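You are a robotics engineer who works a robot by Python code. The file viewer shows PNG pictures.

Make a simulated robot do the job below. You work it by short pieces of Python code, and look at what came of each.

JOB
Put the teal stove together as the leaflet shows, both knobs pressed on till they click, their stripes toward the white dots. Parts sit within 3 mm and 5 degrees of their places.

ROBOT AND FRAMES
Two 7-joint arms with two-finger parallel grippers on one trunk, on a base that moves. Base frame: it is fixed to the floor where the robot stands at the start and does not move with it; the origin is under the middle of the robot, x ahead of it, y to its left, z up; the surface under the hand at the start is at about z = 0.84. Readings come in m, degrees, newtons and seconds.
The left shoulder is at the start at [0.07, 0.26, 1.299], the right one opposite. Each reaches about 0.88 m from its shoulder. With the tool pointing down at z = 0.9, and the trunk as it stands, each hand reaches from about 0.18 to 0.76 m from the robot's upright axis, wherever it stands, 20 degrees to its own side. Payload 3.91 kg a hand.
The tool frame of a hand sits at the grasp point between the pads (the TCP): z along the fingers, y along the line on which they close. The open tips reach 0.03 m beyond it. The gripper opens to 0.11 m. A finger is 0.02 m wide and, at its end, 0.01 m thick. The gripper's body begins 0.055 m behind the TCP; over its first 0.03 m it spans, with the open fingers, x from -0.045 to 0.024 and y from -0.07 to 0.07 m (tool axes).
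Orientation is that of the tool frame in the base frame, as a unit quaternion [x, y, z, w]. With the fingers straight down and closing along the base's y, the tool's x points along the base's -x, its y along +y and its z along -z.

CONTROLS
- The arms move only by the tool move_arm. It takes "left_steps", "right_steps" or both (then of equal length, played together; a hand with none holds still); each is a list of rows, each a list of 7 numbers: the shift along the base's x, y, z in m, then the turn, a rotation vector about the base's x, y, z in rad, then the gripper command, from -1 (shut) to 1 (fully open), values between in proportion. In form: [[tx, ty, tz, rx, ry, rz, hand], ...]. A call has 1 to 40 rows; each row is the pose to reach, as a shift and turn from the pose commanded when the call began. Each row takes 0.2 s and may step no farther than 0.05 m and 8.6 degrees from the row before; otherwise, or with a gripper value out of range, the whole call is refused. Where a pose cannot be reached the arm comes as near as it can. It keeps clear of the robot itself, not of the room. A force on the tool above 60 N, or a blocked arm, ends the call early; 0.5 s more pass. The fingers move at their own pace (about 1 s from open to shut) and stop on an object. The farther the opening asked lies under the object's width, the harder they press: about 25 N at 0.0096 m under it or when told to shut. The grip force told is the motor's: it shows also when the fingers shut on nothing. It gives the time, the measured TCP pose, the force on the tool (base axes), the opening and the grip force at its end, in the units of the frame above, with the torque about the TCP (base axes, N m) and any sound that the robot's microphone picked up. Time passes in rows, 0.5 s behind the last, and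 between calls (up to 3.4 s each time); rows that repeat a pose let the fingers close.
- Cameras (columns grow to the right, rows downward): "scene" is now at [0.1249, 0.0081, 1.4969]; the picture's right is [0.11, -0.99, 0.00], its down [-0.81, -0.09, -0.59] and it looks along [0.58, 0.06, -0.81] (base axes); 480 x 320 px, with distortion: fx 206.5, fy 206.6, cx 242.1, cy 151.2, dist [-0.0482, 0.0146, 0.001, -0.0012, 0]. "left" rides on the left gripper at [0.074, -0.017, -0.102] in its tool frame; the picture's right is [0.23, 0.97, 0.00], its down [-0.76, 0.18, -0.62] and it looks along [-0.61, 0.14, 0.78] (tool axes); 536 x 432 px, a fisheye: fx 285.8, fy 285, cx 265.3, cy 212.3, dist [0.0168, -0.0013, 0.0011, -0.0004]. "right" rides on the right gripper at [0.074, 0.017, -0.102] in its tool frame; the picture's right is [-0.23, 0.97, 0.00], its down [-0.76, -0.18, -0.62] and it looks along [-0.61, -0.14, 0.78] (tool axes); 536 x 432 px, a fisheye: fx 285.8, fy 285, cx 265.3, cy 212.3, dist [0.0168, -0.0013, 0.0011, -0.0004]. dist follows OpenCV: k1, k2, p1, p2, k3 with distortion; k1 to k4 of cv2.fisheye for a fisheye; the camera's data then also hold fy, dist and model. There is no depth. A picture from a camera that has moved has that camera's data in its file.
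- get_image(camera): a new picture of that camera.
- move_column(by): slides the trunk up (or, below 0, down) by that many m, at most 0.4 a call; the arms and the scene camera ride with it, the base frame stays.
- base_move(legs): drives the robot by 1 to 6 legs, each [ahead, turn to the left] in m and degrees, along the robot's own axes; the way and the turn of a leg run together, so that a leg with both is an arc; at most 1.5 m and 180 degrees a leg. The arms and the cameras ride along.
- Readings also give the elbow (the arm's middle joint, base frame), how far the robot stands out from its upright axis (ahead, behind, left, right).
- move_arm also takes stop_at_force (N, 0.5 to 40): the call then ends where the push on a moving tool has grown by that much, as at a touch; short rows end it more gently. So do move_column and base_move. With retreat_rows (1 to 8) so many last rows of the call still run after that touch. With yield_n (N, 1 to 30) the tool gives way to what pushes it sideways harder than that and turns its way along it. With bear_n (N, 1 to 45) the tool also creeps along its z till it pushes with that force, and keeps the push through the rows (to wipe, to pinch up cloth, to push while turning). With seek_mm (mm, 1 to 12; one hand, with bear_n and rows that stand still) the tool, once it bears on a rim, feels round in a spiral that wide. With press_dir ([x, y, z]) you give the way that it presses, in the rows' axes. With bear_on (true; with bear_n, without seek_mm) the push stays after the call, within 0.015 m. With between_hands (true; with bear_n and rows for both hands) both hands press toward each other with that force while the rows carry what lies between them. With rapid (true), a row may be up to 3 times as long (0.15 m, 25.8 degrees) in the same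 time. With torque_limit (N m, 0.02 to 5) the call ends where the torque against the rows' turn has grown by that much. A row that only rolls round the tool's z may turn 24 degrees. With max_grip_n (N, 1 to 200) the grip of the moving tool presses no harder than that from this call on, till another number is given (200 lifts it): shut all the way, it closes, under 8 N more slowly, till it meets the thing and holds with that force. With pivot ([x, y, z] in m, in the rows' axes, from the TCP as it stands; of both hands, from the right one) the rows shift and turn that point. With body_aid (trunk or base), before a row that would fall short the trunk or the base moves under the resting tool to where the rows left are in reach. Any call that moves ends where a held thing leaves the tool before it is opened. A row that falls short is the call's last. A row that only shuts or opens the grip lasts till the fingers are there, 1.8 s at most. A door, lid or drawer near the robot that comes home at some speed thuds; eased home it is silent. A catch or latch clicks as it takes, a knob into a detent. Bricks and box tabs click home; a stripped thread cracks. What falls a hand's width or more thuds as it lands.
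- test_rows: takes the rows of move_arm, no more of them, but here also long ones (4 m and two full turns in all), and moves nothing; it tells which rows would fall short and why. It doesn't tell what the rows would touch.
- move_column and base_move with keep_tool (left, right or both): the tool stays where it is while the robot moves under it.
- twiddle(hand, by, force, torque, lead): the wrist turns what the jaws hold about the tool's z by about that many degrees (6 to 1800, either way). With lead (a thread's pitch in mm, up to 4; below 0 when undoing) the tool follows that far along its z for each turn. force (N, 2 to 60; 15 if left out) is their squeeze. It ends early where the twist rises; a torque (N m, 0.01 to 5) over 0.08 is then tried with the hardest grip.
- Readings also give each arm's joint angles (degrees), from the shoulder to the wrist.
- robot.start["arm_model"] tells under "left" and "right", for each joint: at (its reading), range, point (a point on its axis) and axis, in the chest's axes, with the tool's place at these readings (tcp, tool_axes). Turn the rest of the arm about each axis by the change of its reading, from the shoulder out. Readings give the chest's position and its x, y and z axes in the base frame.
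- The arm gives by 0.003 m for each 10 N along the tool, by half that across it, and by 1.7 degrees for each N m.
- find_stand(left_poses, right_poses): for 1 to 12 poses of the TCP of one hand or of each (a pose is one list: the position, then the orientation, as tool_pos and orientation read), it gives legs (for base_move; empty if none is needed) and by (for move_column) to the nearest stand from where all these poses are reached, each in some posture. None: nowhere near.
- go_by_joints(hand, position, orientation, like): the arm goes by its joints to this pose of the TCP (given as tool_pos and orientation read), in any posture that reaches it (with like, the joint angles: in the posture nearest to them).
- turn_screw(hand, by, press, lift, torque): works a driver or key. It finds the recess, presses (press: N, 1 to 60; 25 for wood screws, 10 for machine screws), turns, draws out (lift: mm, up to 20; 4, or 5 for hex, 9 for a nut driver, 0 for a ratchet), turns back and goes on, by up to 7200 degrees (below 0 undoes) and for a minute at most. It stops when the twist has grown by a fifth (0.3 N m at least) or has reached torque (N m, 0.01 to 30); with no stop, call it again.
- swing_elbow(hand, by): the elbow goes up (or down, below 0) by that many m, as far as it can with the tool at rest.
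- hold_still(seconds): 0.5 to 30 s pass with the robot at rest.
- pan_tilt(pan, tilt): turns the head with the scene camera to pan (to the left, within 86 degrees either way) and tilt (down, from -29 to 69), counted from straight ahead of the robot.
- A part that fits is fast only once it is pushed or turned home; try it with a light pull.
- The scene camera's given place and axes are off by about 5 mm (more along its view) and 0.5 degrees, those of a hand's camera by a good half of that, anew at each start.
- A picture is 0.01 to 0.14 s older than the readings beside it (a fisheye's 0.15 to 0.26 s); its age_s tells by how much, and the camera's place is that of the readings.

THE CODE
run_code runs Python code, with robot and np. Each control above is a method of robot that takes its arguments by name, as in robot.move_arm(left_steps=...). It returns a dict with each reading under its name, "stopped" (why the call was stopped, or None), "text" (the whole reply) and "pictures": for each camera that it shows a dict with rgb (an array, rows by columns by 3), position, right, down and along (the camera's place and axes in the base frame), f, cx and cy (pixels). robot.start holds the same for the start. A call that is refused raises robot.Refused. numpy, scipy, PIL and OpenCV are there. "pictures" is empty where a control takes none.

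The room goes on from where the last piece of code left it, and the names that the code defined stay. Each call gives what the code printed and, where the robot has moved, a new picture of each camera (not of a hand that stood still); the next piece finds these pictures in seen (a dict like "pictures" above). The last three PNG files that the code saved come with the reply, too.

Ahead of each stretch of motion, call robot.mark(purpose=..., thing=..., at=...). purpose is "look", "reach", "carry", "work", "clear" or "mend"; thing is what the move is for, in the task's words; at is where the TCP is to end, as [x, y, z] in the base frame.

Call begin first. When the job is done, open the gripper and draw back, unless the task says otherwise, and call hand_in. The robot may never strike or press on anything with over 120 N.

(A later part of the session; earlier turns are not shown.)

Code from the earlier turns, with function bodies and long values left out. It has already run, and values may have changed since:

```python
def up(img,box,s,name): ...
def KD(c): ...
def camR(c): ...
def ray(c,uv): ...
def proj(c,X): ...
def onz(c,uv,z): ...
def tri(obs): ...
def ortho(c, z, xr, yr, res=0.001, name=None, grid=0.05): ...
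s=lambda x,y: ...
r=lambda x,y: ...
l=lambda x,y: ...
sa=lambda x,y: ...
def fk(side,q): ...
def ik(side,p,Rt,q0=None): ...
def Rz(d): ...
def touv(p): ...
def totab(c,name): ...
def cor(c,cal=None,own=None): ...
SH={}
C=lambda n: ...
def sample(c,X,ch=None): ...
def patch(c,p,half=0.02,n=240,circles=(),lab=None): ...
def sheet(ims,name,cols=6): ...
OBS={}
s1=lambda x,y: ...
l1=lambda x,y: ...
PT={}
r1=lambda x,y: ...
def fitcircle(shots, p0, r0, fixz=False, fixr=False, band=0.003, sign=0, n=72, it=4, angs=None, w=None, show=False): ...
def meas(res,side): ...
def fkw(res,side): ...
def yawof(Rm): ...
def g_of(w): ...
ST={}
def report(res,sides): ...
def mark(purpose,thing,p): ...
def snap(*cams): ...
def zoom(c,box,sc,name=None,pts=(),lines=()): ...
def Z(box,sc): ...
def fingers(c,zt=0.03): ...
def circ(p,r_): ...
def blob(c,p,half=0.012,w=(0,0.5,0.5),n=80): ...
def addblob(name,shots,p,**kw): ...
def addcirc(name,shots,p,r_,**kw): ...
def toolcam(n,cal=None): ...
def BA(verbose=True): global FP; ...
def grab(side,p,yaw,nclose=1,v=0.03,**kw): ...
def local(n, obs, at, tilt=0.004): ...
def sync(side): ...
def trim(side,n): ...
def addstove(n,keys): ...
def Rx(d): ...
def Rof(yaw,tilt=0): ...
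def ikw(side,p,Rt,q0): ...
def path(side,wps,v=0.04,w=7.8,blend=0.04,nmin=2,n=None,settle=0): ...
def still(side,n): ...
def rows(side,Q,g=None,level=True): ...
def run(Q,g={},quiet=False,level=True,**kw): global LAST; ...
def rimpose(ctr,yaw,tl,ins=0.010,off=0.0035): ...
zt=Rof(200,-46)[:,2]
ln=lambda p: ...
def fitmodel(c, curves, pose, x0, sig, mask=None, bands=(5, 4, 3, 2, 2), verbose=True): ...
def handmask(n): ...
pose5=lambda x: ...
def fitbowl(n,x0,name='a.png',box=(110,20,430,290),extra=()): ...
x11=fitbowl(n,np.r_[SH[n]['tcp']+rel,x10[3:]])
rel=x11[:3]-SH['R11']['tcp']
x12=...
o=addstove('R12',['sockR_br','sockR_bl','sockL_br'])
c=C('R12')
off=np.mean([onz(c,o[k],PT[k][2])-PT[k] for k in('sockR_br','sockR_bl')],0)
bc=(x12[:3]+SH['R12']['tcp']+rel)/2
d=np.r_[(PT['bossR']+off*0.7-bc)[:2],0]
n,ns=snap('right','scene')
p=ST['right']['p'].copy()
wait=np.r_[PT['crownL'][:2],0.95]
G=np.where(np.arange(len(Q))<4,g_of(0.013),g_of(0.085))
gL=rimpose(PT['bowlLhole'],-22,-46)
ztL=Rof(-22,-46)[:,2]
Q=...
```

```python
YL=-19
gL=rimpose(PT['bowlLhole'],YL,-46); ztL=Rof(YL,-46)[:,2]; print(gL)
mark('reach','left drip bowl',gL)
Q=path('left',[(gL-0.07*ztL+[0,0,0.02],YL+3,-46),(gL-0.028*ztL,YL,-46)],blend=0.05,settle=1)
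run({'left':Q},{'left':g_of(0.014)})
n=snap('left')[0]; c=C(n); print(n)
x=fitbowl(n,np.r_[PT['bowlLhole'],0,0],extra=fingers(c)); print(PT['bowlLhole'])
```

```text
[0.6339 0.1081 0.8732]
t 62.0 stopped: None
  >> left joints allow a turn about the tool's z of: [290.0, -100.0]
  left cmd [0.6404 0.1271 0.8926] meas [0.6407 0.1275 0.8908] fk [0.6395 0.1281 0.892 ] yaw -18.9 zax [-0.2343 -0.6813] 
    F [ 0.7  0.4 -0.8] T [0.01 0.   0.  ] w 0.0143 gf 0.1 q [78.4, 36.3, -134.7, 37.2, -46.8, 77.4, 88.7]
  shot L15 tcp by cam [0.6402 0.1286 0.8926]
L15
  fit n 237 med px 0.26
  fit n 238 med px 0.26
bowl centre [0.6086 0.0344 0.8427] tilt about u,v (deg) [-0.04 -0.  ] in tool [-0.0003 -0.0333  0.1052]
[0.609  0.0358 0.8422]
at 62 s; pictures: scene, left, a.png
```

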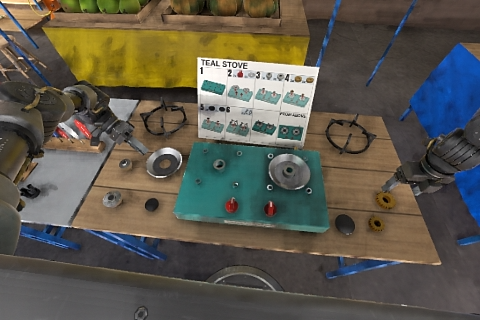

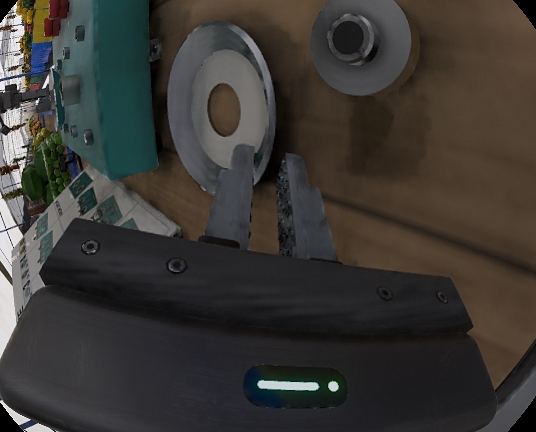

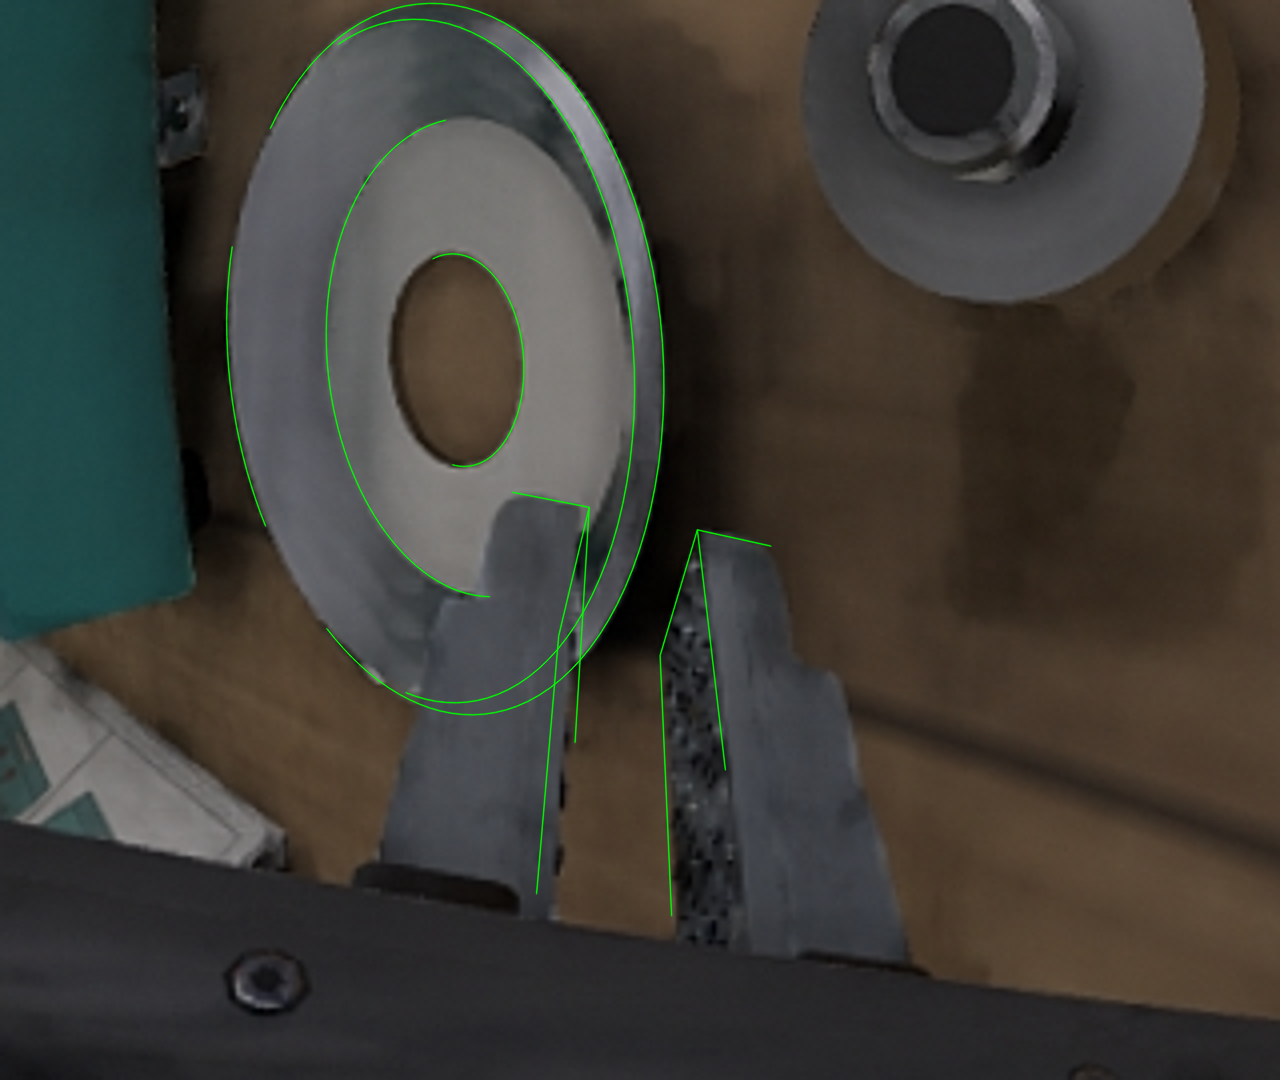

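```python
OBS[('bowlLhole','L15')]=proj(C('L15'),x[:3])[0]
OBS[('baseS top','L15')]=Z((110,20),4)(953,69)
ST['left']['p']=SH['L15']['tcp'].copy()
gL=rimpose(x[:3],YL,-46)
mark('reach','left drip bowl',gL)
res=run({'left':path('left',[(gL-0.016*ztL,YL,-46),(gL,YL,-46)],v=0.008,blend=0.005)},stop_at_force=5)
assert not res['stopped']
res=run({'left':still('left',2)},{'left':-1.0})
assert 0.002<res['left_gripper_width']<0.005
relL=Rof(YL,-46)@np.array([-0.0003,-0.0323,0.0807])
mark('carry','left drip bowl',np.r_[PT['bossL'][:2],0.9125]-relL)
run({'left':path('left',[(gL+[0,0,0.03],YL,-46)],v=0.015,settle=1)})
n=snap('left')[0]
x16=fitbowl(n,np.r_[SH[n]['tcp']+relL,0,0])
```

```text
t 63.8 stopped: None
  >> left joints allow a turn about the tool's z of: [290.0, -100.0]
  left cmd [0.6335 0.1067 0.8737] meas [0.6339 0.1089 0.8741] fk [0.6332 0.107  0.8746] yaw -18.9 zax [-0.2333 -0.6837] 
    F [ 0.5 -0.3  1.3] T [0.   0.   0.02] w 0.0142 gf 0.1 q [76.5, 37.0, -128.7, 40.8, -49.0, 71.1, 88.2]
t 64.5 stopped: None
  >> left joints allow a turn about the tool's z of: [290.0, -100.0]
  left cmd [0.6335 0.1067 0.8737] meas [0.6339 0.109  0.8739] fk [0.6324 0.1071 0.8734] yaw -18.9 zax [-0.235 -0.683] 
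    F [-0.3  0.3 -0.4] T [0.   0.05 0.  ] w 0.0027 gf 24.9 q [76.4, 36.9, -128.9, 40.7, -48.9, 71.2, 88.3]
t 66.0 stopped: None
  >> left joints allow a turn about the tool's z of: [290.0, -110.0]
  left cmd [0.6335 0.1067 0.9037] meas [0.6328 0.1067 0.9033] fk [0.6324 0.1062 0.904 ] yaw -18.7 zax [-0.2311 -0.6824] 
    F [ 0.4  0.1 -1. ] T [ 0.05 -0.01  0.01] w 0.0027 gf 25.4 q [80.8, 39.9, -127.0, 47.0, -53.4, 67.9, 87.5]
  shot L16 tcp by cam [0.6345 0.1078 0.9058]
  fit n 229 med px 0.25
  fit n 229 med px 0.25
bowl centre [0.6075 0.0333 0.8732] tilt about u,v (deg) [ 0.74 -1.89] in tool [ 0.0011 -0.0318  0.0782]
at 66 s; pictures: scene, left, a.png
```

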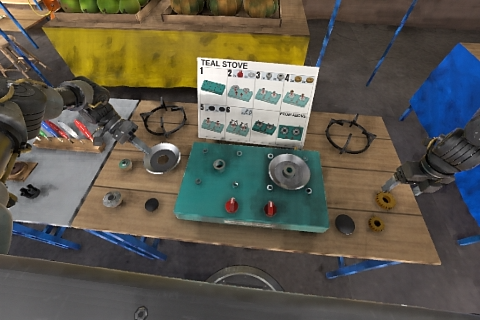

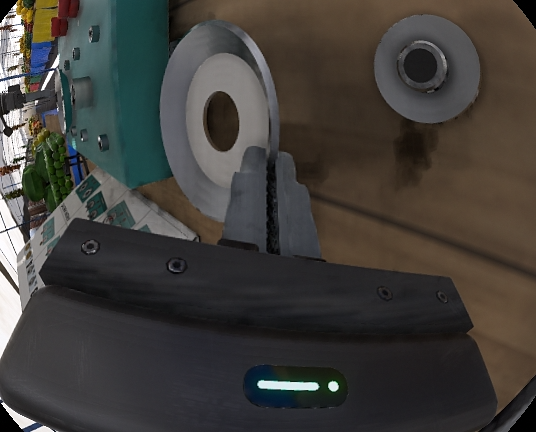

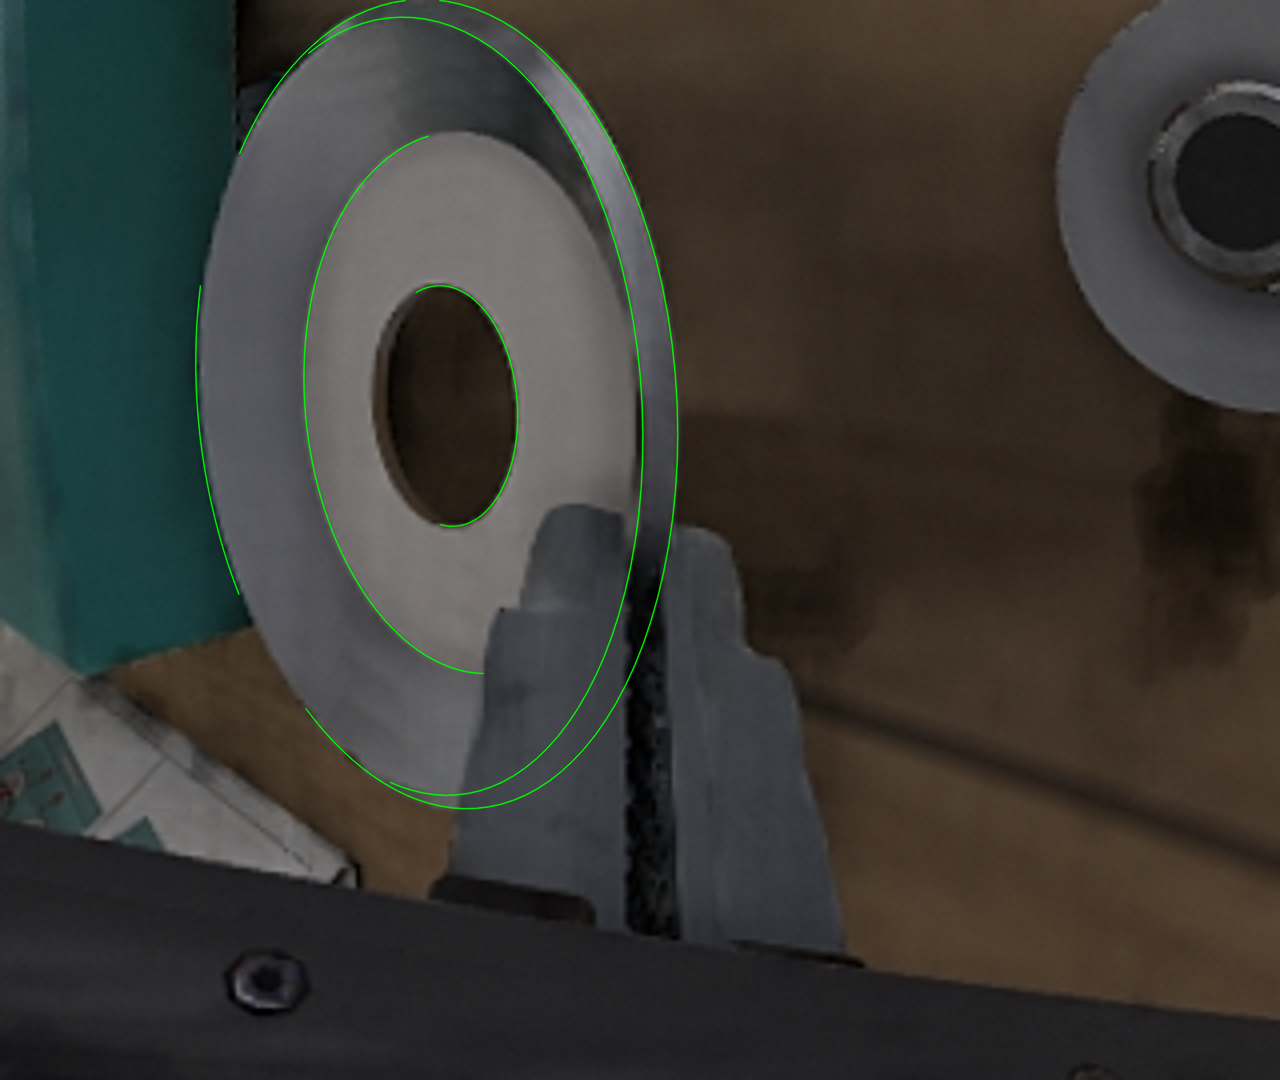

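```python
relL=x16[:3]-SH['L16']['tcp']
hov=np.r_[PT['bossL'][:2],0.940]-relL
run({'left':path('left',[((*ST['left']['p'][:2],1.005),YL,-46),((*hov[:2],1.005),YL,-46),(hov,YL,-46)],v=0.03,blend=[0.035,0.025],settle=1)})
n,ns=snap('left','scene'); print(n)
x17=fitbowl(n,np.r_[SH[n]['tcp']+relL,x16[3:]],box=(90,0,410,270),extra=[circ(PT['bossL'],0.019)]+[circ(PT['sockL_'+k],0.0091) for k in('fl','fr','bl','br')])
print(PT['bossL'])
```

```text
t 69.3 stopped: None
  >> left joints allow a turn about the tool's z of: [310.0, -50.0]
  left cmd [ 0.5971 -0.1097  0.9714] meas [ 0.5949 -0.11    0.9718] fk [ 0.5955 -0.1104  0.9709] yaw -18.7 zax [-0.2311 -0.6824] 
    F [ 0.1 -0.6 -0.4] T [ 0.08 -0.02  0.  ] w 0.0027 gf 25.6 q [79.9, 44.0, -99.7, 92.3, -48.8, 31.7, 125.0]
  shot L17 tcp by cam [ 0.5966 -0.1113  0.972 ]
L17
  fit n 225 med px 0.25
  fit n 225 med px 0.26
bowl centre [ 0.5694 -0.1845  0.9405] tilt about u,v (deg) [ 0.94 -1.86] in tool [ 0.0012 -0.0318  0.0783]
[ 0.571  -0.1836  0.9307]
at 69 s; pictures: scene, left, a.png
```

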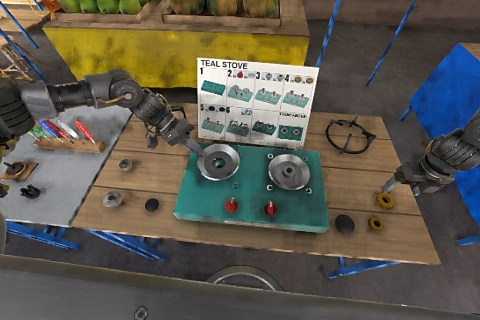

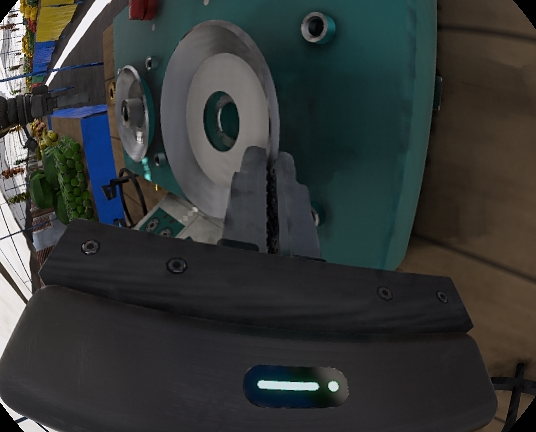

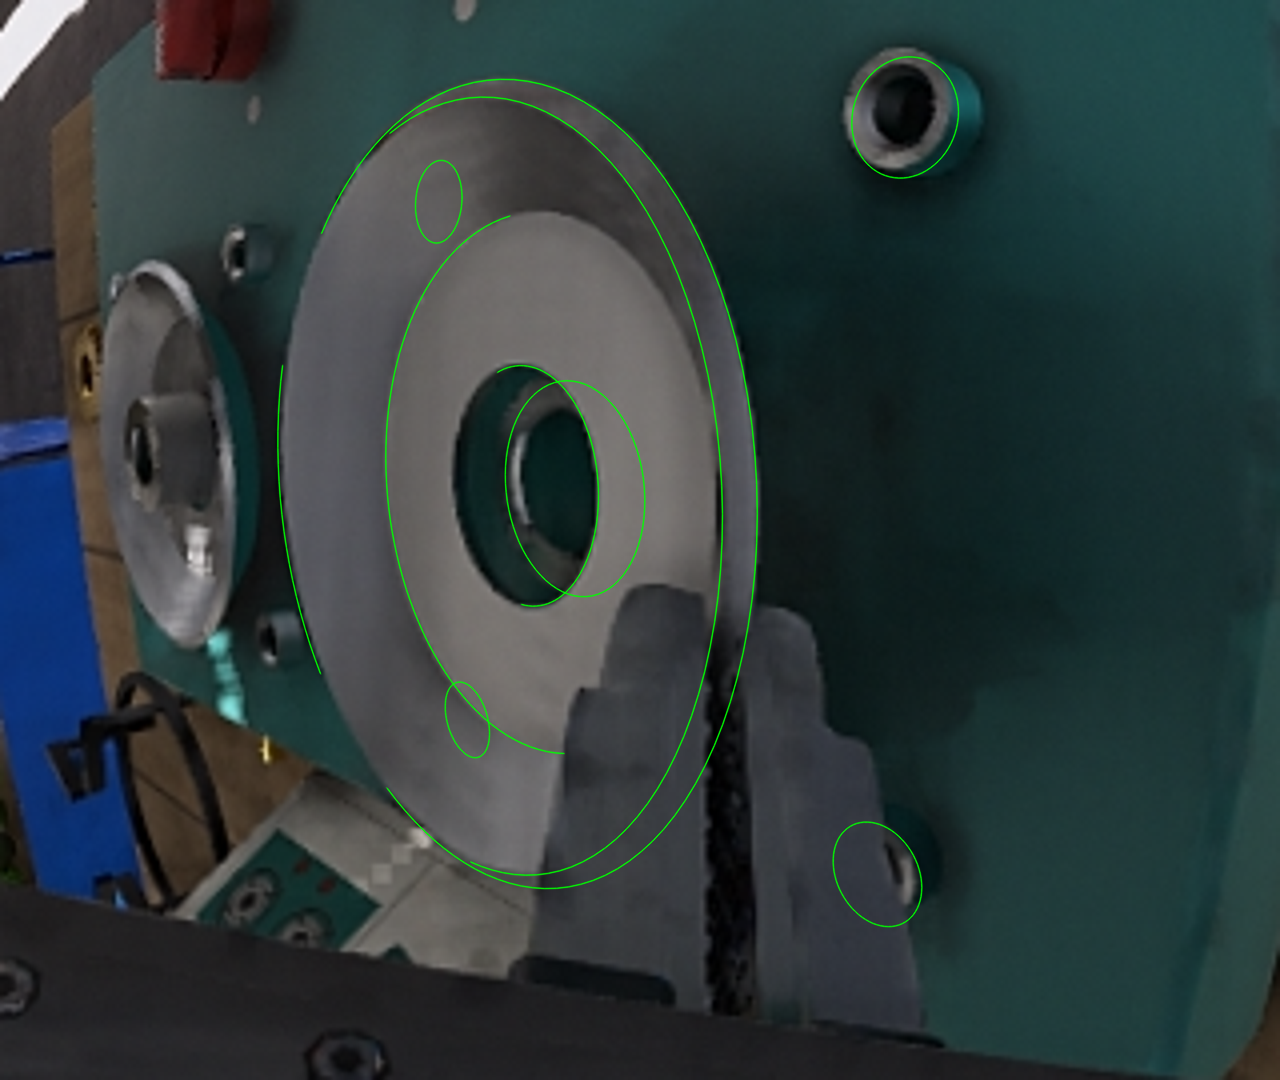

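```python
def arcw(p,r_,a0,a1,step=5): a=np.radians(np.arange(a0,a1+1,step)); return np.array(p)+r_*np.c_[np.cos(a),np.sin(a),0*a]
c=C('L17'); az=np.degrees(np.arctan2(*(c['position']-PT['bossL'])[1::-1]))
cv_=[circ(PT['sockL_fl'],.0091),arcw(PT['bossL'],.0191,az+110,az+250),circ(PT['sockR_fl'],.0091)[::3],circ(PT['sockR_bl'],.0091)[::3],circ(PT['bossR'],.0191)[::2],circ(PT['dotR'],.004)[::4]]
pose3=lambda x:(np.eye(3),x)
off=fitmodel(c,cv_,pose3,[-0.0015,-0.0005,0],np.full(3,.003),bands=(2,2,2)); print(off)
zoom(c,(90,0,410,270),4,'b.png',lines=[k+off for k in cv_])
d=np.r_[(PT['bossL']+off-x17[:3])[:2],0]; print(d)
assert np.linalg.norm(d)<0.002
p=ST['left']['p']+d
Q=path('left',[(p+[0,0,-0.003],YL,-46),(p+[0,0,0.9125+off[2]-x17[2]],YL,-46)],v=0.005,blend=0.001)
res=run({'left':Q},stop_at_force=2.5)
n,ns=snap('left','scene')
x18=fitbowl(n,np.r_[SH[n]['tcp']+relL,x17[3:]],box=(90,0,410,270),extra=[circ(PT['bossL'],0.019)])
```

```text
fit n 177 med px 0.24
[-0.0013 -0.0006  0.0009]
[0.0002 0.0004 0.    ]
t 71.4 stopped: None
  >> left joints allow a turn about the tool's z of: [310.0, -60.0]
  left cmd [ 0.5973 -0.1093  0.9442] meas [ 0.5963 -0.1089  0.9417] fk [ 0.5977 -0.1094  0.9438] yaw -18.9 zax [-0.2333 -0.6837] 
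    F [ 0.6 -0.2  0.4] T [-0.01  0.07  0.01] w 0.0027 gf 25.2 q [78.1, 42.6, -102.5, 89.0, -45.9, 32.1, 122.9]
  shot L18 tcp by cam [ 0.5965 -0.1097  0.9451]
  fit n 213 med px 0.27
  fit n 216 med px 0.27
bowl centre [ 0.5698 -0.183   0.9119] tilt about u,v (deg) [ 0.66 -1.38] in tool [ 0.0013 -0.0314  0.0783]
at 71 s; pictures: scene, left, b.png, a.png
```

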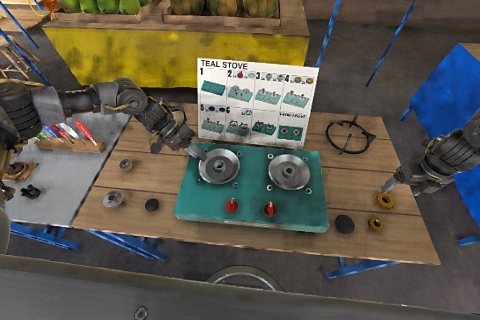

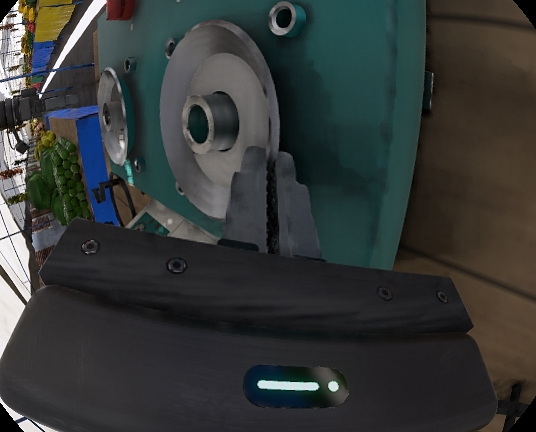

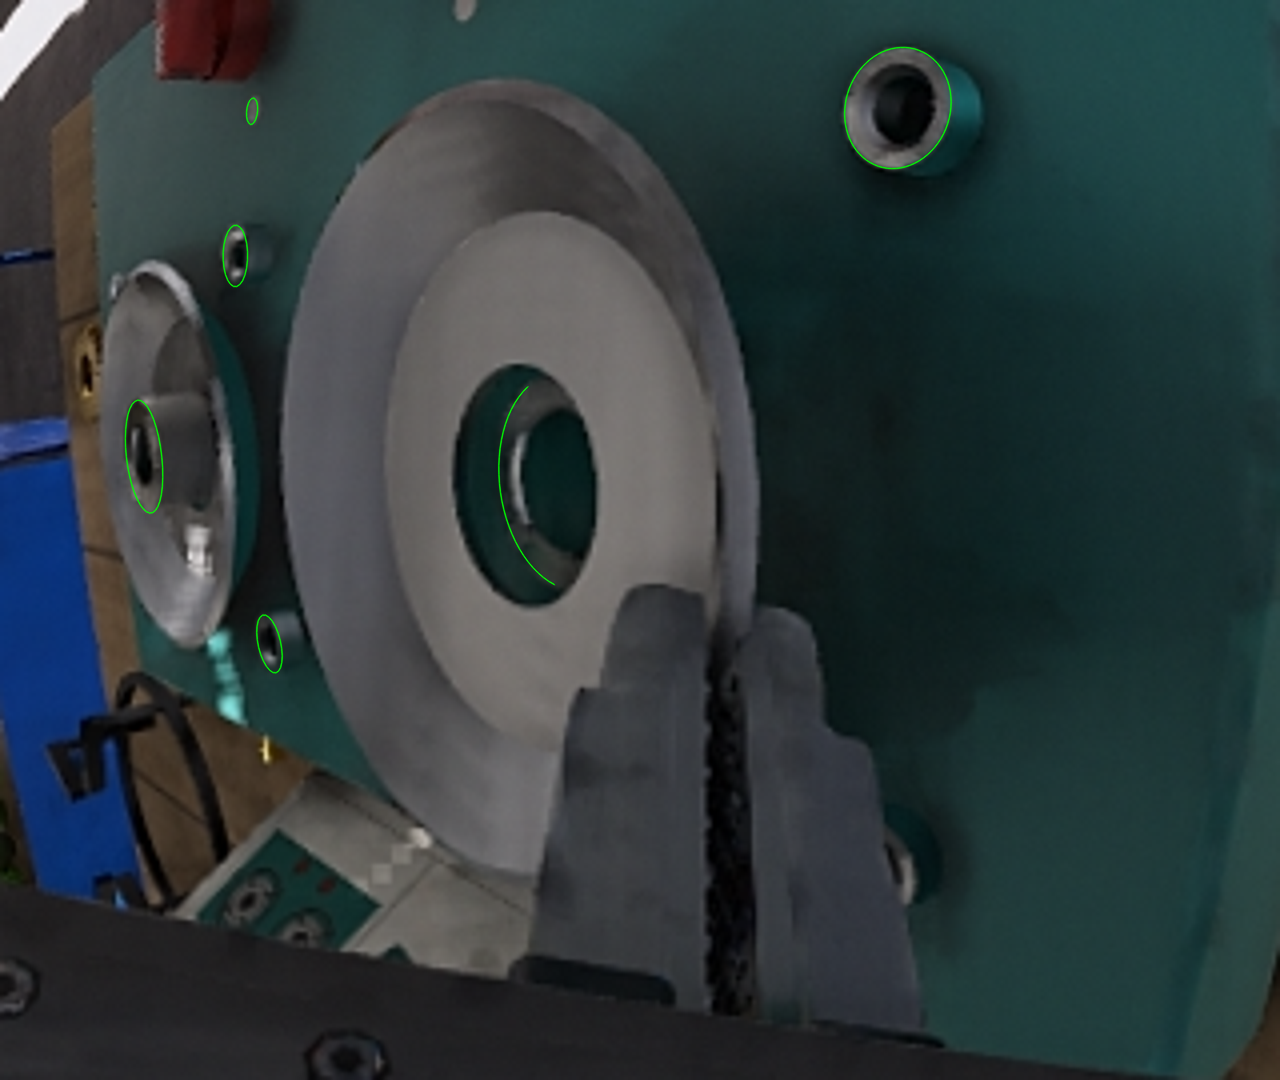

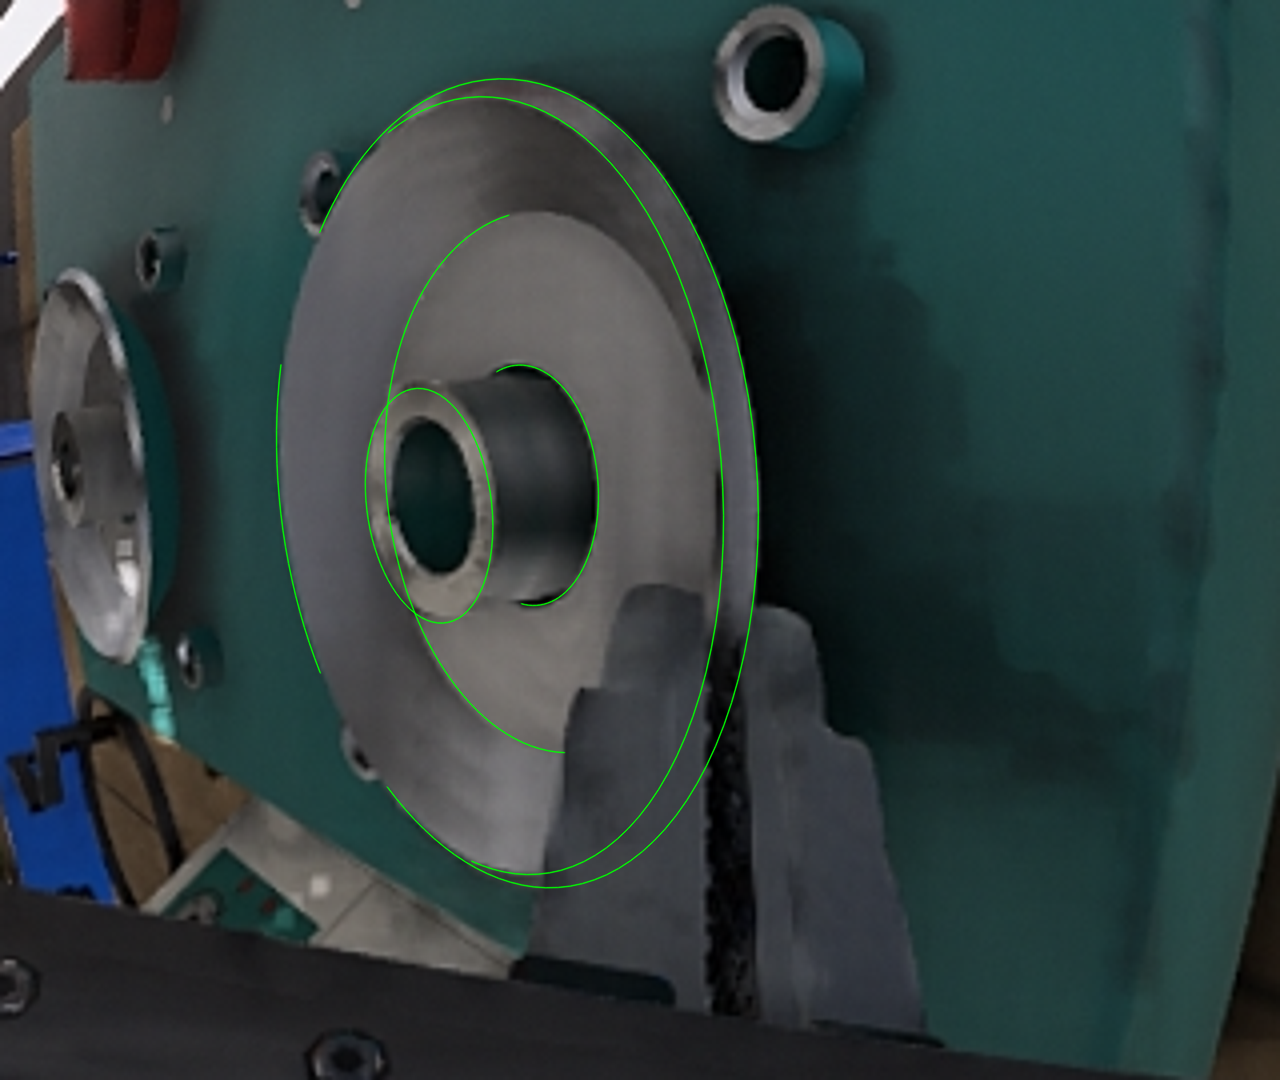

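```python
for n in('L17','L18'):
    c=C(n)
    for k,rr in(('sockL_fl',.0091),)+((('bossL',.0191),) if n=='L18' else ()):
        o=fitmodel(c,[circ(PT[k],rr)],pose3,[-0.001,0,0],np.array([.003,.003,.0005]),bands=(2,2,2)); print(n,k,o); OBS[(k,n)]=proj(c,PT[k]+o)[0]
addcirc('baseS top',['L15','L16','L0','L1'],PT['baseS top'],0.0052,band=0.0025,sign=1)
addcirc('crownL',['R14'],PT['crownL'],0.0125,band=0.002,sign=1,w=(1,0.3,-1))
BA(['boss','bowl','base','crown','sock'])
p=PT['baseS top']
print('flange',fitcircle(['L15','L16','L0','L1'],p-[0,0,0.008],0.019,band=0.003,w=(-0.3,0,1),sign=-1))
print('spigot',fitcircle(['L16'],p,0.0075,band=0.0015,fixz=True))
print('boss holes',fitcircle(['L18'],PT['bossL'],0.013,fixz=True,sign=1),fitcircle(['R13'],PT['bossR'],0.010,fixz=True,sign=1))
print('base L',tri([(C('S0'),s(195,607)),(C('S1'),s1(165,451))]))
sheet([zoom(C('L15'),(290,0,440,150),4),zoom(C('L16'),(350,0,500,150),4),zoom(C('R4'),(0,140,80,220),7),zoom(C('S0'),(125,150,205,230),7)],'a.png',2)
```

```text
fit n 73 med px 0.04
L17 sockL_fl [-0.0015 -0.0011  0.0002]
  fit n 61 med px 0.03
L18 sockL_fl [-0.001  -0.     -0.0016]
  fit n 71 med px 0.02
L18 bossL [-0.001  -0.0005 -0.0009]
baseS top L15 [0.5738 0.1614 0.8865] 0.00602 0.05
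baseS top L16 [0.574  0.1623 0.8865] 0.00606 0.01
baseS top L0 [0.574  0.1621 0.8865] 0.00599 0.15
baseS top L1 [0.574  0.1619 0.8865] 0.00594 0.11
crownL R14 [ 0.5346 -0.7466  0.8523] 0.01278 0.37
baseS top [0.574  0.1621 0.8864] [0.4 0.5 0.7]
bossL [ 0.5705 -0.1836  0.9311] [0.3 0.4 0.4]
bossR [ 0.57   -0.4076  0.9311] [0.4 0.4 0.4]
bowlLhole [0.6087 0.0356 0.8427] [0.4 0.5 0.6]
bowlRhole [ 0.5726 -0.6074  0.8427] [0.4 0.4 0.6]
crownL [ 0.5343 -0.7464  0.8525] [0.3 0.3 0.7]
crownS [ 0.4502 -0.6929  0.8531] [0.4 0.5 0.8]
sockL_bl [ 0.6299 -0.1256  0.9174] [0.4 0.4 0.4]
sockL_br [ 0.6293 -0.2426  0.9175] [0.3 0.4 0.4]
sockL_fl [ 0.5121 -0.1249  0.9173] [0.3 0.4 0.4]
sockL_fr [ 0.512  -0.2423  0.9174] [0.3 0.3 0.4]
sockR_bl [ 0.6291 -0.3493  0.9174] [0.3 0.4 0.4]
sockR_br [ 0.6291 -0.4669  0.9174] [0.3 0.3 0.4]
sockR_fl [ 0.5119 -0.3492  0.9175] [0.2 0.3 0.4]
sockR_fr [ 0.5117 -0.4668  0.9174] [0.3 0.4 0.4]
scene [ 4.2 -0.8  2.5] [-0.15  0.06  0.17] [1.5 2.  1.2]
left [-0.2  2.3 -0.1] [ 0.09 -0.04  0.19] [0.3 0.4 0.6]
right [-0.4 -1.9 -0.3] [-0.21  0.02  0.06] [0.2 0.4 0.5]
{'L0': 0.14, 'L1': 0.13, 'L15': 0.06, 'L16': 0.04, 'L17': 0.2, 'L18': 0.24, 'R0': 0.17, 'R1': 0.2, 'R12': 0.09, 'R13': 0.14, 'R14': 0.06, 'R3': 0.06, 'R5': 0.06, 'R6': 0.09, 'R7': 0.12, 'R8': 0.06, 'S0': 0.21, 'S1': 0.2} fingers 0.44 [-0.0003  0.0008 -0.0005]
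flange (array([0.574 , 0.1622, 0.8804]), 0.02022, 0.19)
spigot (array([0.574 , 0.1629, 0.8864]), 0.00872, 0.36)
boss holes (array([ 0.5701, -0.1822,  0.9311]), 0.01231, 0.17) (array([ 0.571 , -0.4091,  0.9311]), 0.00909, 0.61)
base L (array([0.4427, 0.1471, 0.8876]), [array([0.2, 0.2]), array([-0.1, -0.3])])
at 71 s; pictures: a.png
```

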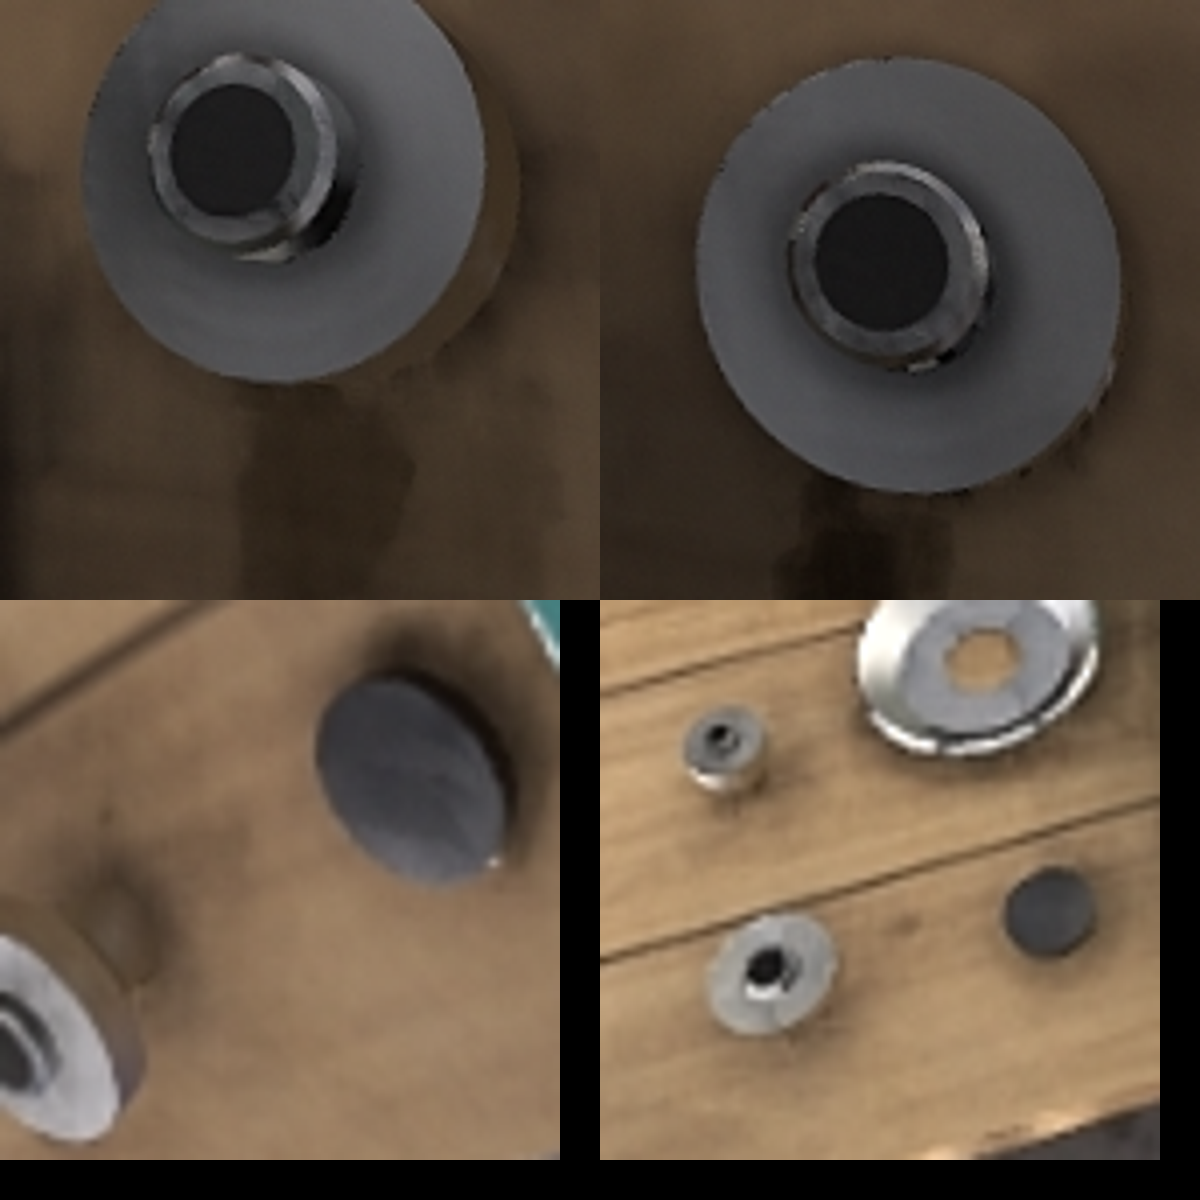

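```python
p=ST['left']['p'].copy()
mark('clear','left drip bowl',p-0.05*ztL)
run({'left':still('left',1)},{'left':g_of(0.013)},quiet=True)
bS=np.r_[PT['baseS top'][:2],0.894]
mark('reach','small burner base',bS)
Q=path('left',[(p-0.07*ztL,YL,-46),((*bS[:2],1.01),-55,0),(bS+[0,0,0.04],-55,0),(bS,-55,0)],v=0.033,blend=[0.03,0.04,0.01],settle=1)
G=np.where(np.arange(len(Q))<4,g_of(0.013),g_of(0.064))
run({'left':Q},{'left':G})
n,ns=snap('left','scene'); c=C(n); print(n)
q=fitcircle([n],PT['baseS top'],0.006,fixz=True,band=0.0025,sign=1); print(q,c['Rt'].T@(q[0]-c['tcp']))
zoom(c,(130,60,410,290),4,'a.png',lines=fingers(c)+[circ(q[0]-[0,0,0.006],.0202),circ(q[0]-[0,0,0.026],.0202),circ(np.r_[q[0][:2],0.839],.008)])
up(SH[ns]['rgb'],(165,130,345,240),7,'b.png')
```

```text
t 75.6 stopped: None
  >> left joints allow a turn about the tool's z of: [250.0, -100.0]
  left cmd [0.574  0.1621 0.894 ] meas [0.5733 0.1633 0.8939] fk [0.5735 0.1645 0.8941] yaw -55.0 zax [ 0.0002 -0.0028] 
    F [-0.1 -0.3  1. ] T [-0.    0.01 -0.02] w 0.0638 gf 0.0 q [89.6, 57.5, -120.6, 94.5, -59.0, -2.4, 72.0]
  shot L19 tcp by cam [0.5738 0.1627 0.895 ]
L19
(array([0.574 , 0.1632, 0.8864]), 0.00702, 0.42) [-0.0001  0.0005  0.008 ]
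at 76 s; pictures: scene, left, a.png, b.png
```

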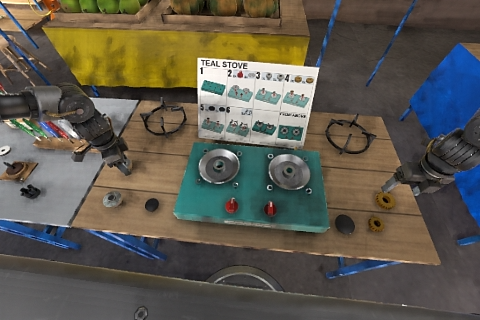

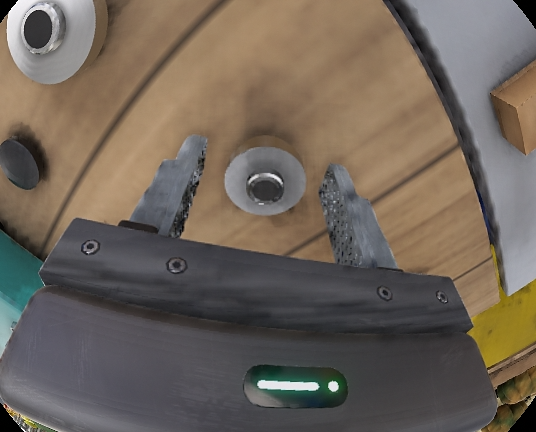

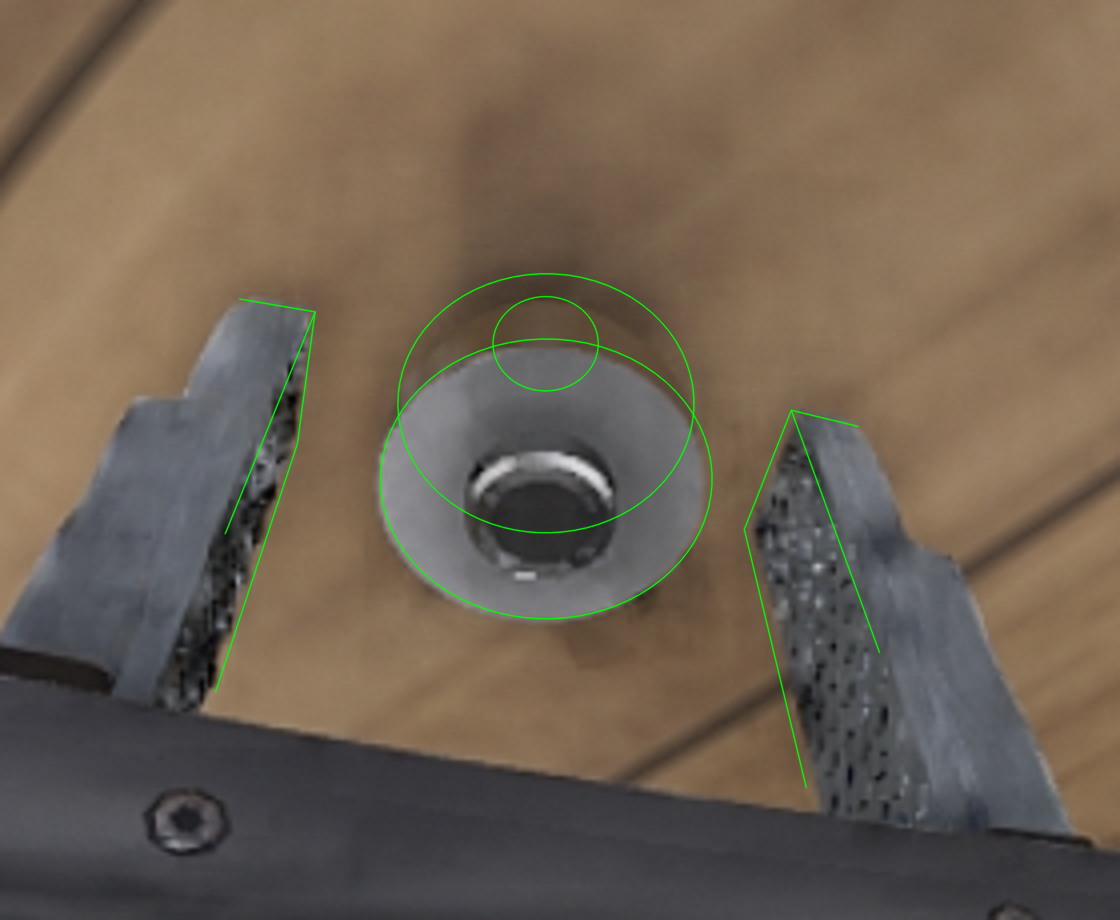

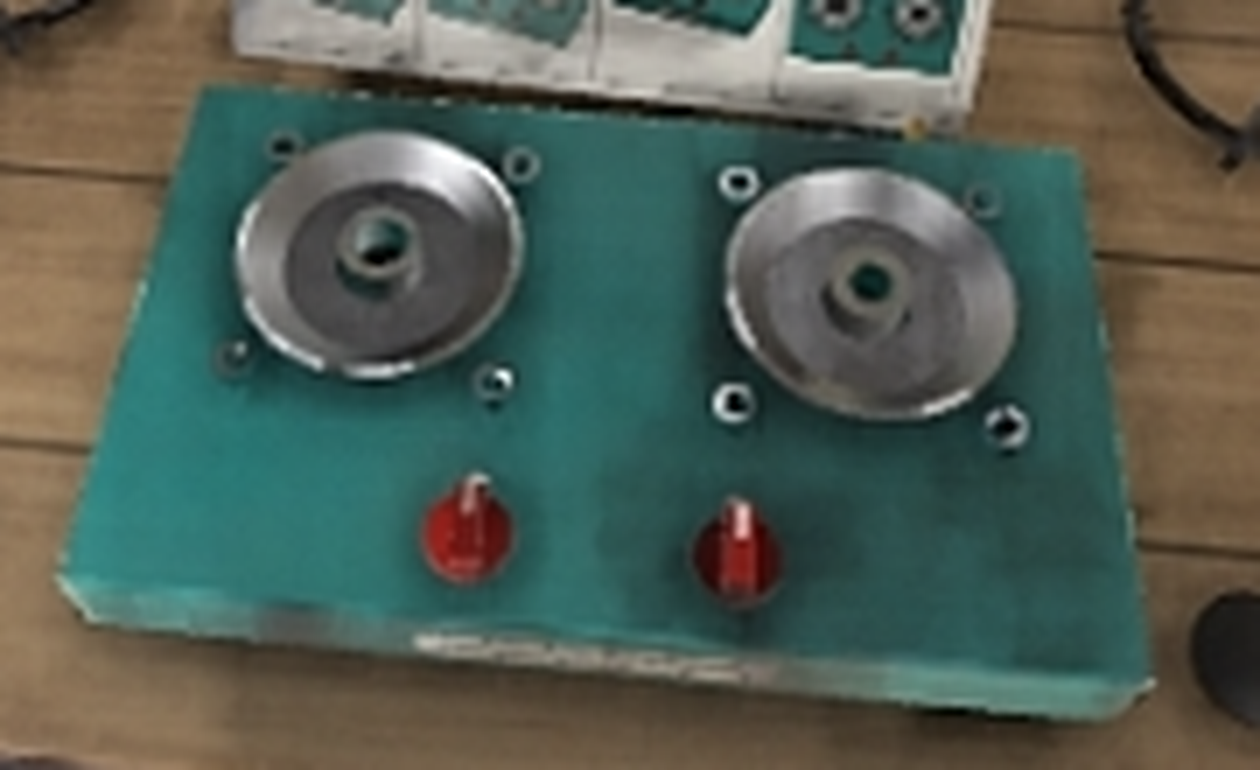

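```python
res=run({'left':still('left',2)},{'left':-1.0})
assert 0.036<res['left_gripper_width']<0.042
bR=PT['bossR']
mark('carry','small burner base',np.r_[bR[:2],0.965])
run({'left':path('left',[((*bS[:2],1.05),-55),((*bR[:2],1.05),-55),((*bR[:2],1.005),-55)],blend=[0.06,0.04],settle=1)})
n,ns=snap('left','scene'); c=C(n); print(n)
def stoveoff(n,b,keys=None,extra=()):
    c=C(n); m=handmask(n)
    cv_=[circ(PT[k],.0091) for k in (keys or [k for k in PT if k.startswith('sock')])]+list(extra)
    at=PT['boss'+b]
    pose=lambda x:(Rz(np.degrees(x[3])),at+x[:3]-Rz(np.degrees(x[3]))@at)
    x=fitmodel(c,cv_,pose,np.zeros(4),np.array([.003,.003,.003,.003]),m,bands=(3,3,2,2))
    Rm,t=pose(x); print('stove off mm',np.round(x[:3]*1000,2),'yaw %.2f'%np.degrees(x[3]))
    return x,[k@Rm.T+t for k in cv_]
def heldcirc(n,zt,r_,extra=(),sz=.002,x0=(0,0)):
    c=C(n); p0=c['tcp']+c['Rt']@np.array([*x0,zt]); cv_=[circ(p0,r_)]+[circ(p0+[0,0,dz],rr) for dz,rr in extra]
    o=fitmodel(c,cv_,pose3,np.zeros(3),np.array([.003,.003,sz]),handmask(n),bands=(4,3,2,2))
    print('held',p0+o,'in tool',c['Rt'].T@(p0+o-c['tcp'])); return p0+o,[k+o for k in cv_]
so,l1_=stoveoff(n,'R'); hp,l2_=heldcirc(n,0.0141,.020)
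zoom(c,(0,0,536,290),3,'a.png',lines=l1_+l2_+[circ(bR+so[:3],.0191)])
print((bR+so[:3]-hp)[:2])
```

```text
t 76.8 stopped: None
  >> left joints allow a turn about the tool's z of: [250.0, -100.0]
  left cmd [0.574  0.1621 0.894 ] meas [0.5735 0.1634 0.894 ] fk [0.5744 0.1642 0.8946] yaw -55.0 zax [ 0.0002 -0.0028] 
    F [ 0.1 -0.3 -0.5] T [-0.03  0.01  0.01] w 0.0386 gf 25.4 q [89.6, 57.4, -120.5, 94.4, -59.1, -2.4, 72.0]
t 81.8 stopped: None
  >> left joints allow a turn about the tool's z of: [100.0, -50.0]
  left cmd [ 0.57   -0.4076  1.005 ] meas [ 0.5693 -0.4083  1.004 ] fk [ 0.5706 -0.4068  1.0056] yaw -55.0 zax [ 0.0002 -0.0028] 
    F [ 0.4  0.  -0.8] T [0.01 0.   0.03] w 0.0386 gf 24.5 q [99.6, -18.3, -111.8, 75.0, -68.0, 15.0, 130.1]
  shot L20 tcp by cam [ 0.5704 -0.41    1.0062]
L20
  fit n 295 med px 0.02
stove off mm [0.12 0.06 0.76] yaw -0.15
  fit n 47 med px 0.01
held [ 0.5703 -0.4103  0.9918] in tool [-0.0012 -0.0002  0.0133]
[-0.0001  0.0028]
at 82 s; pictures: scene, left, a.png
```

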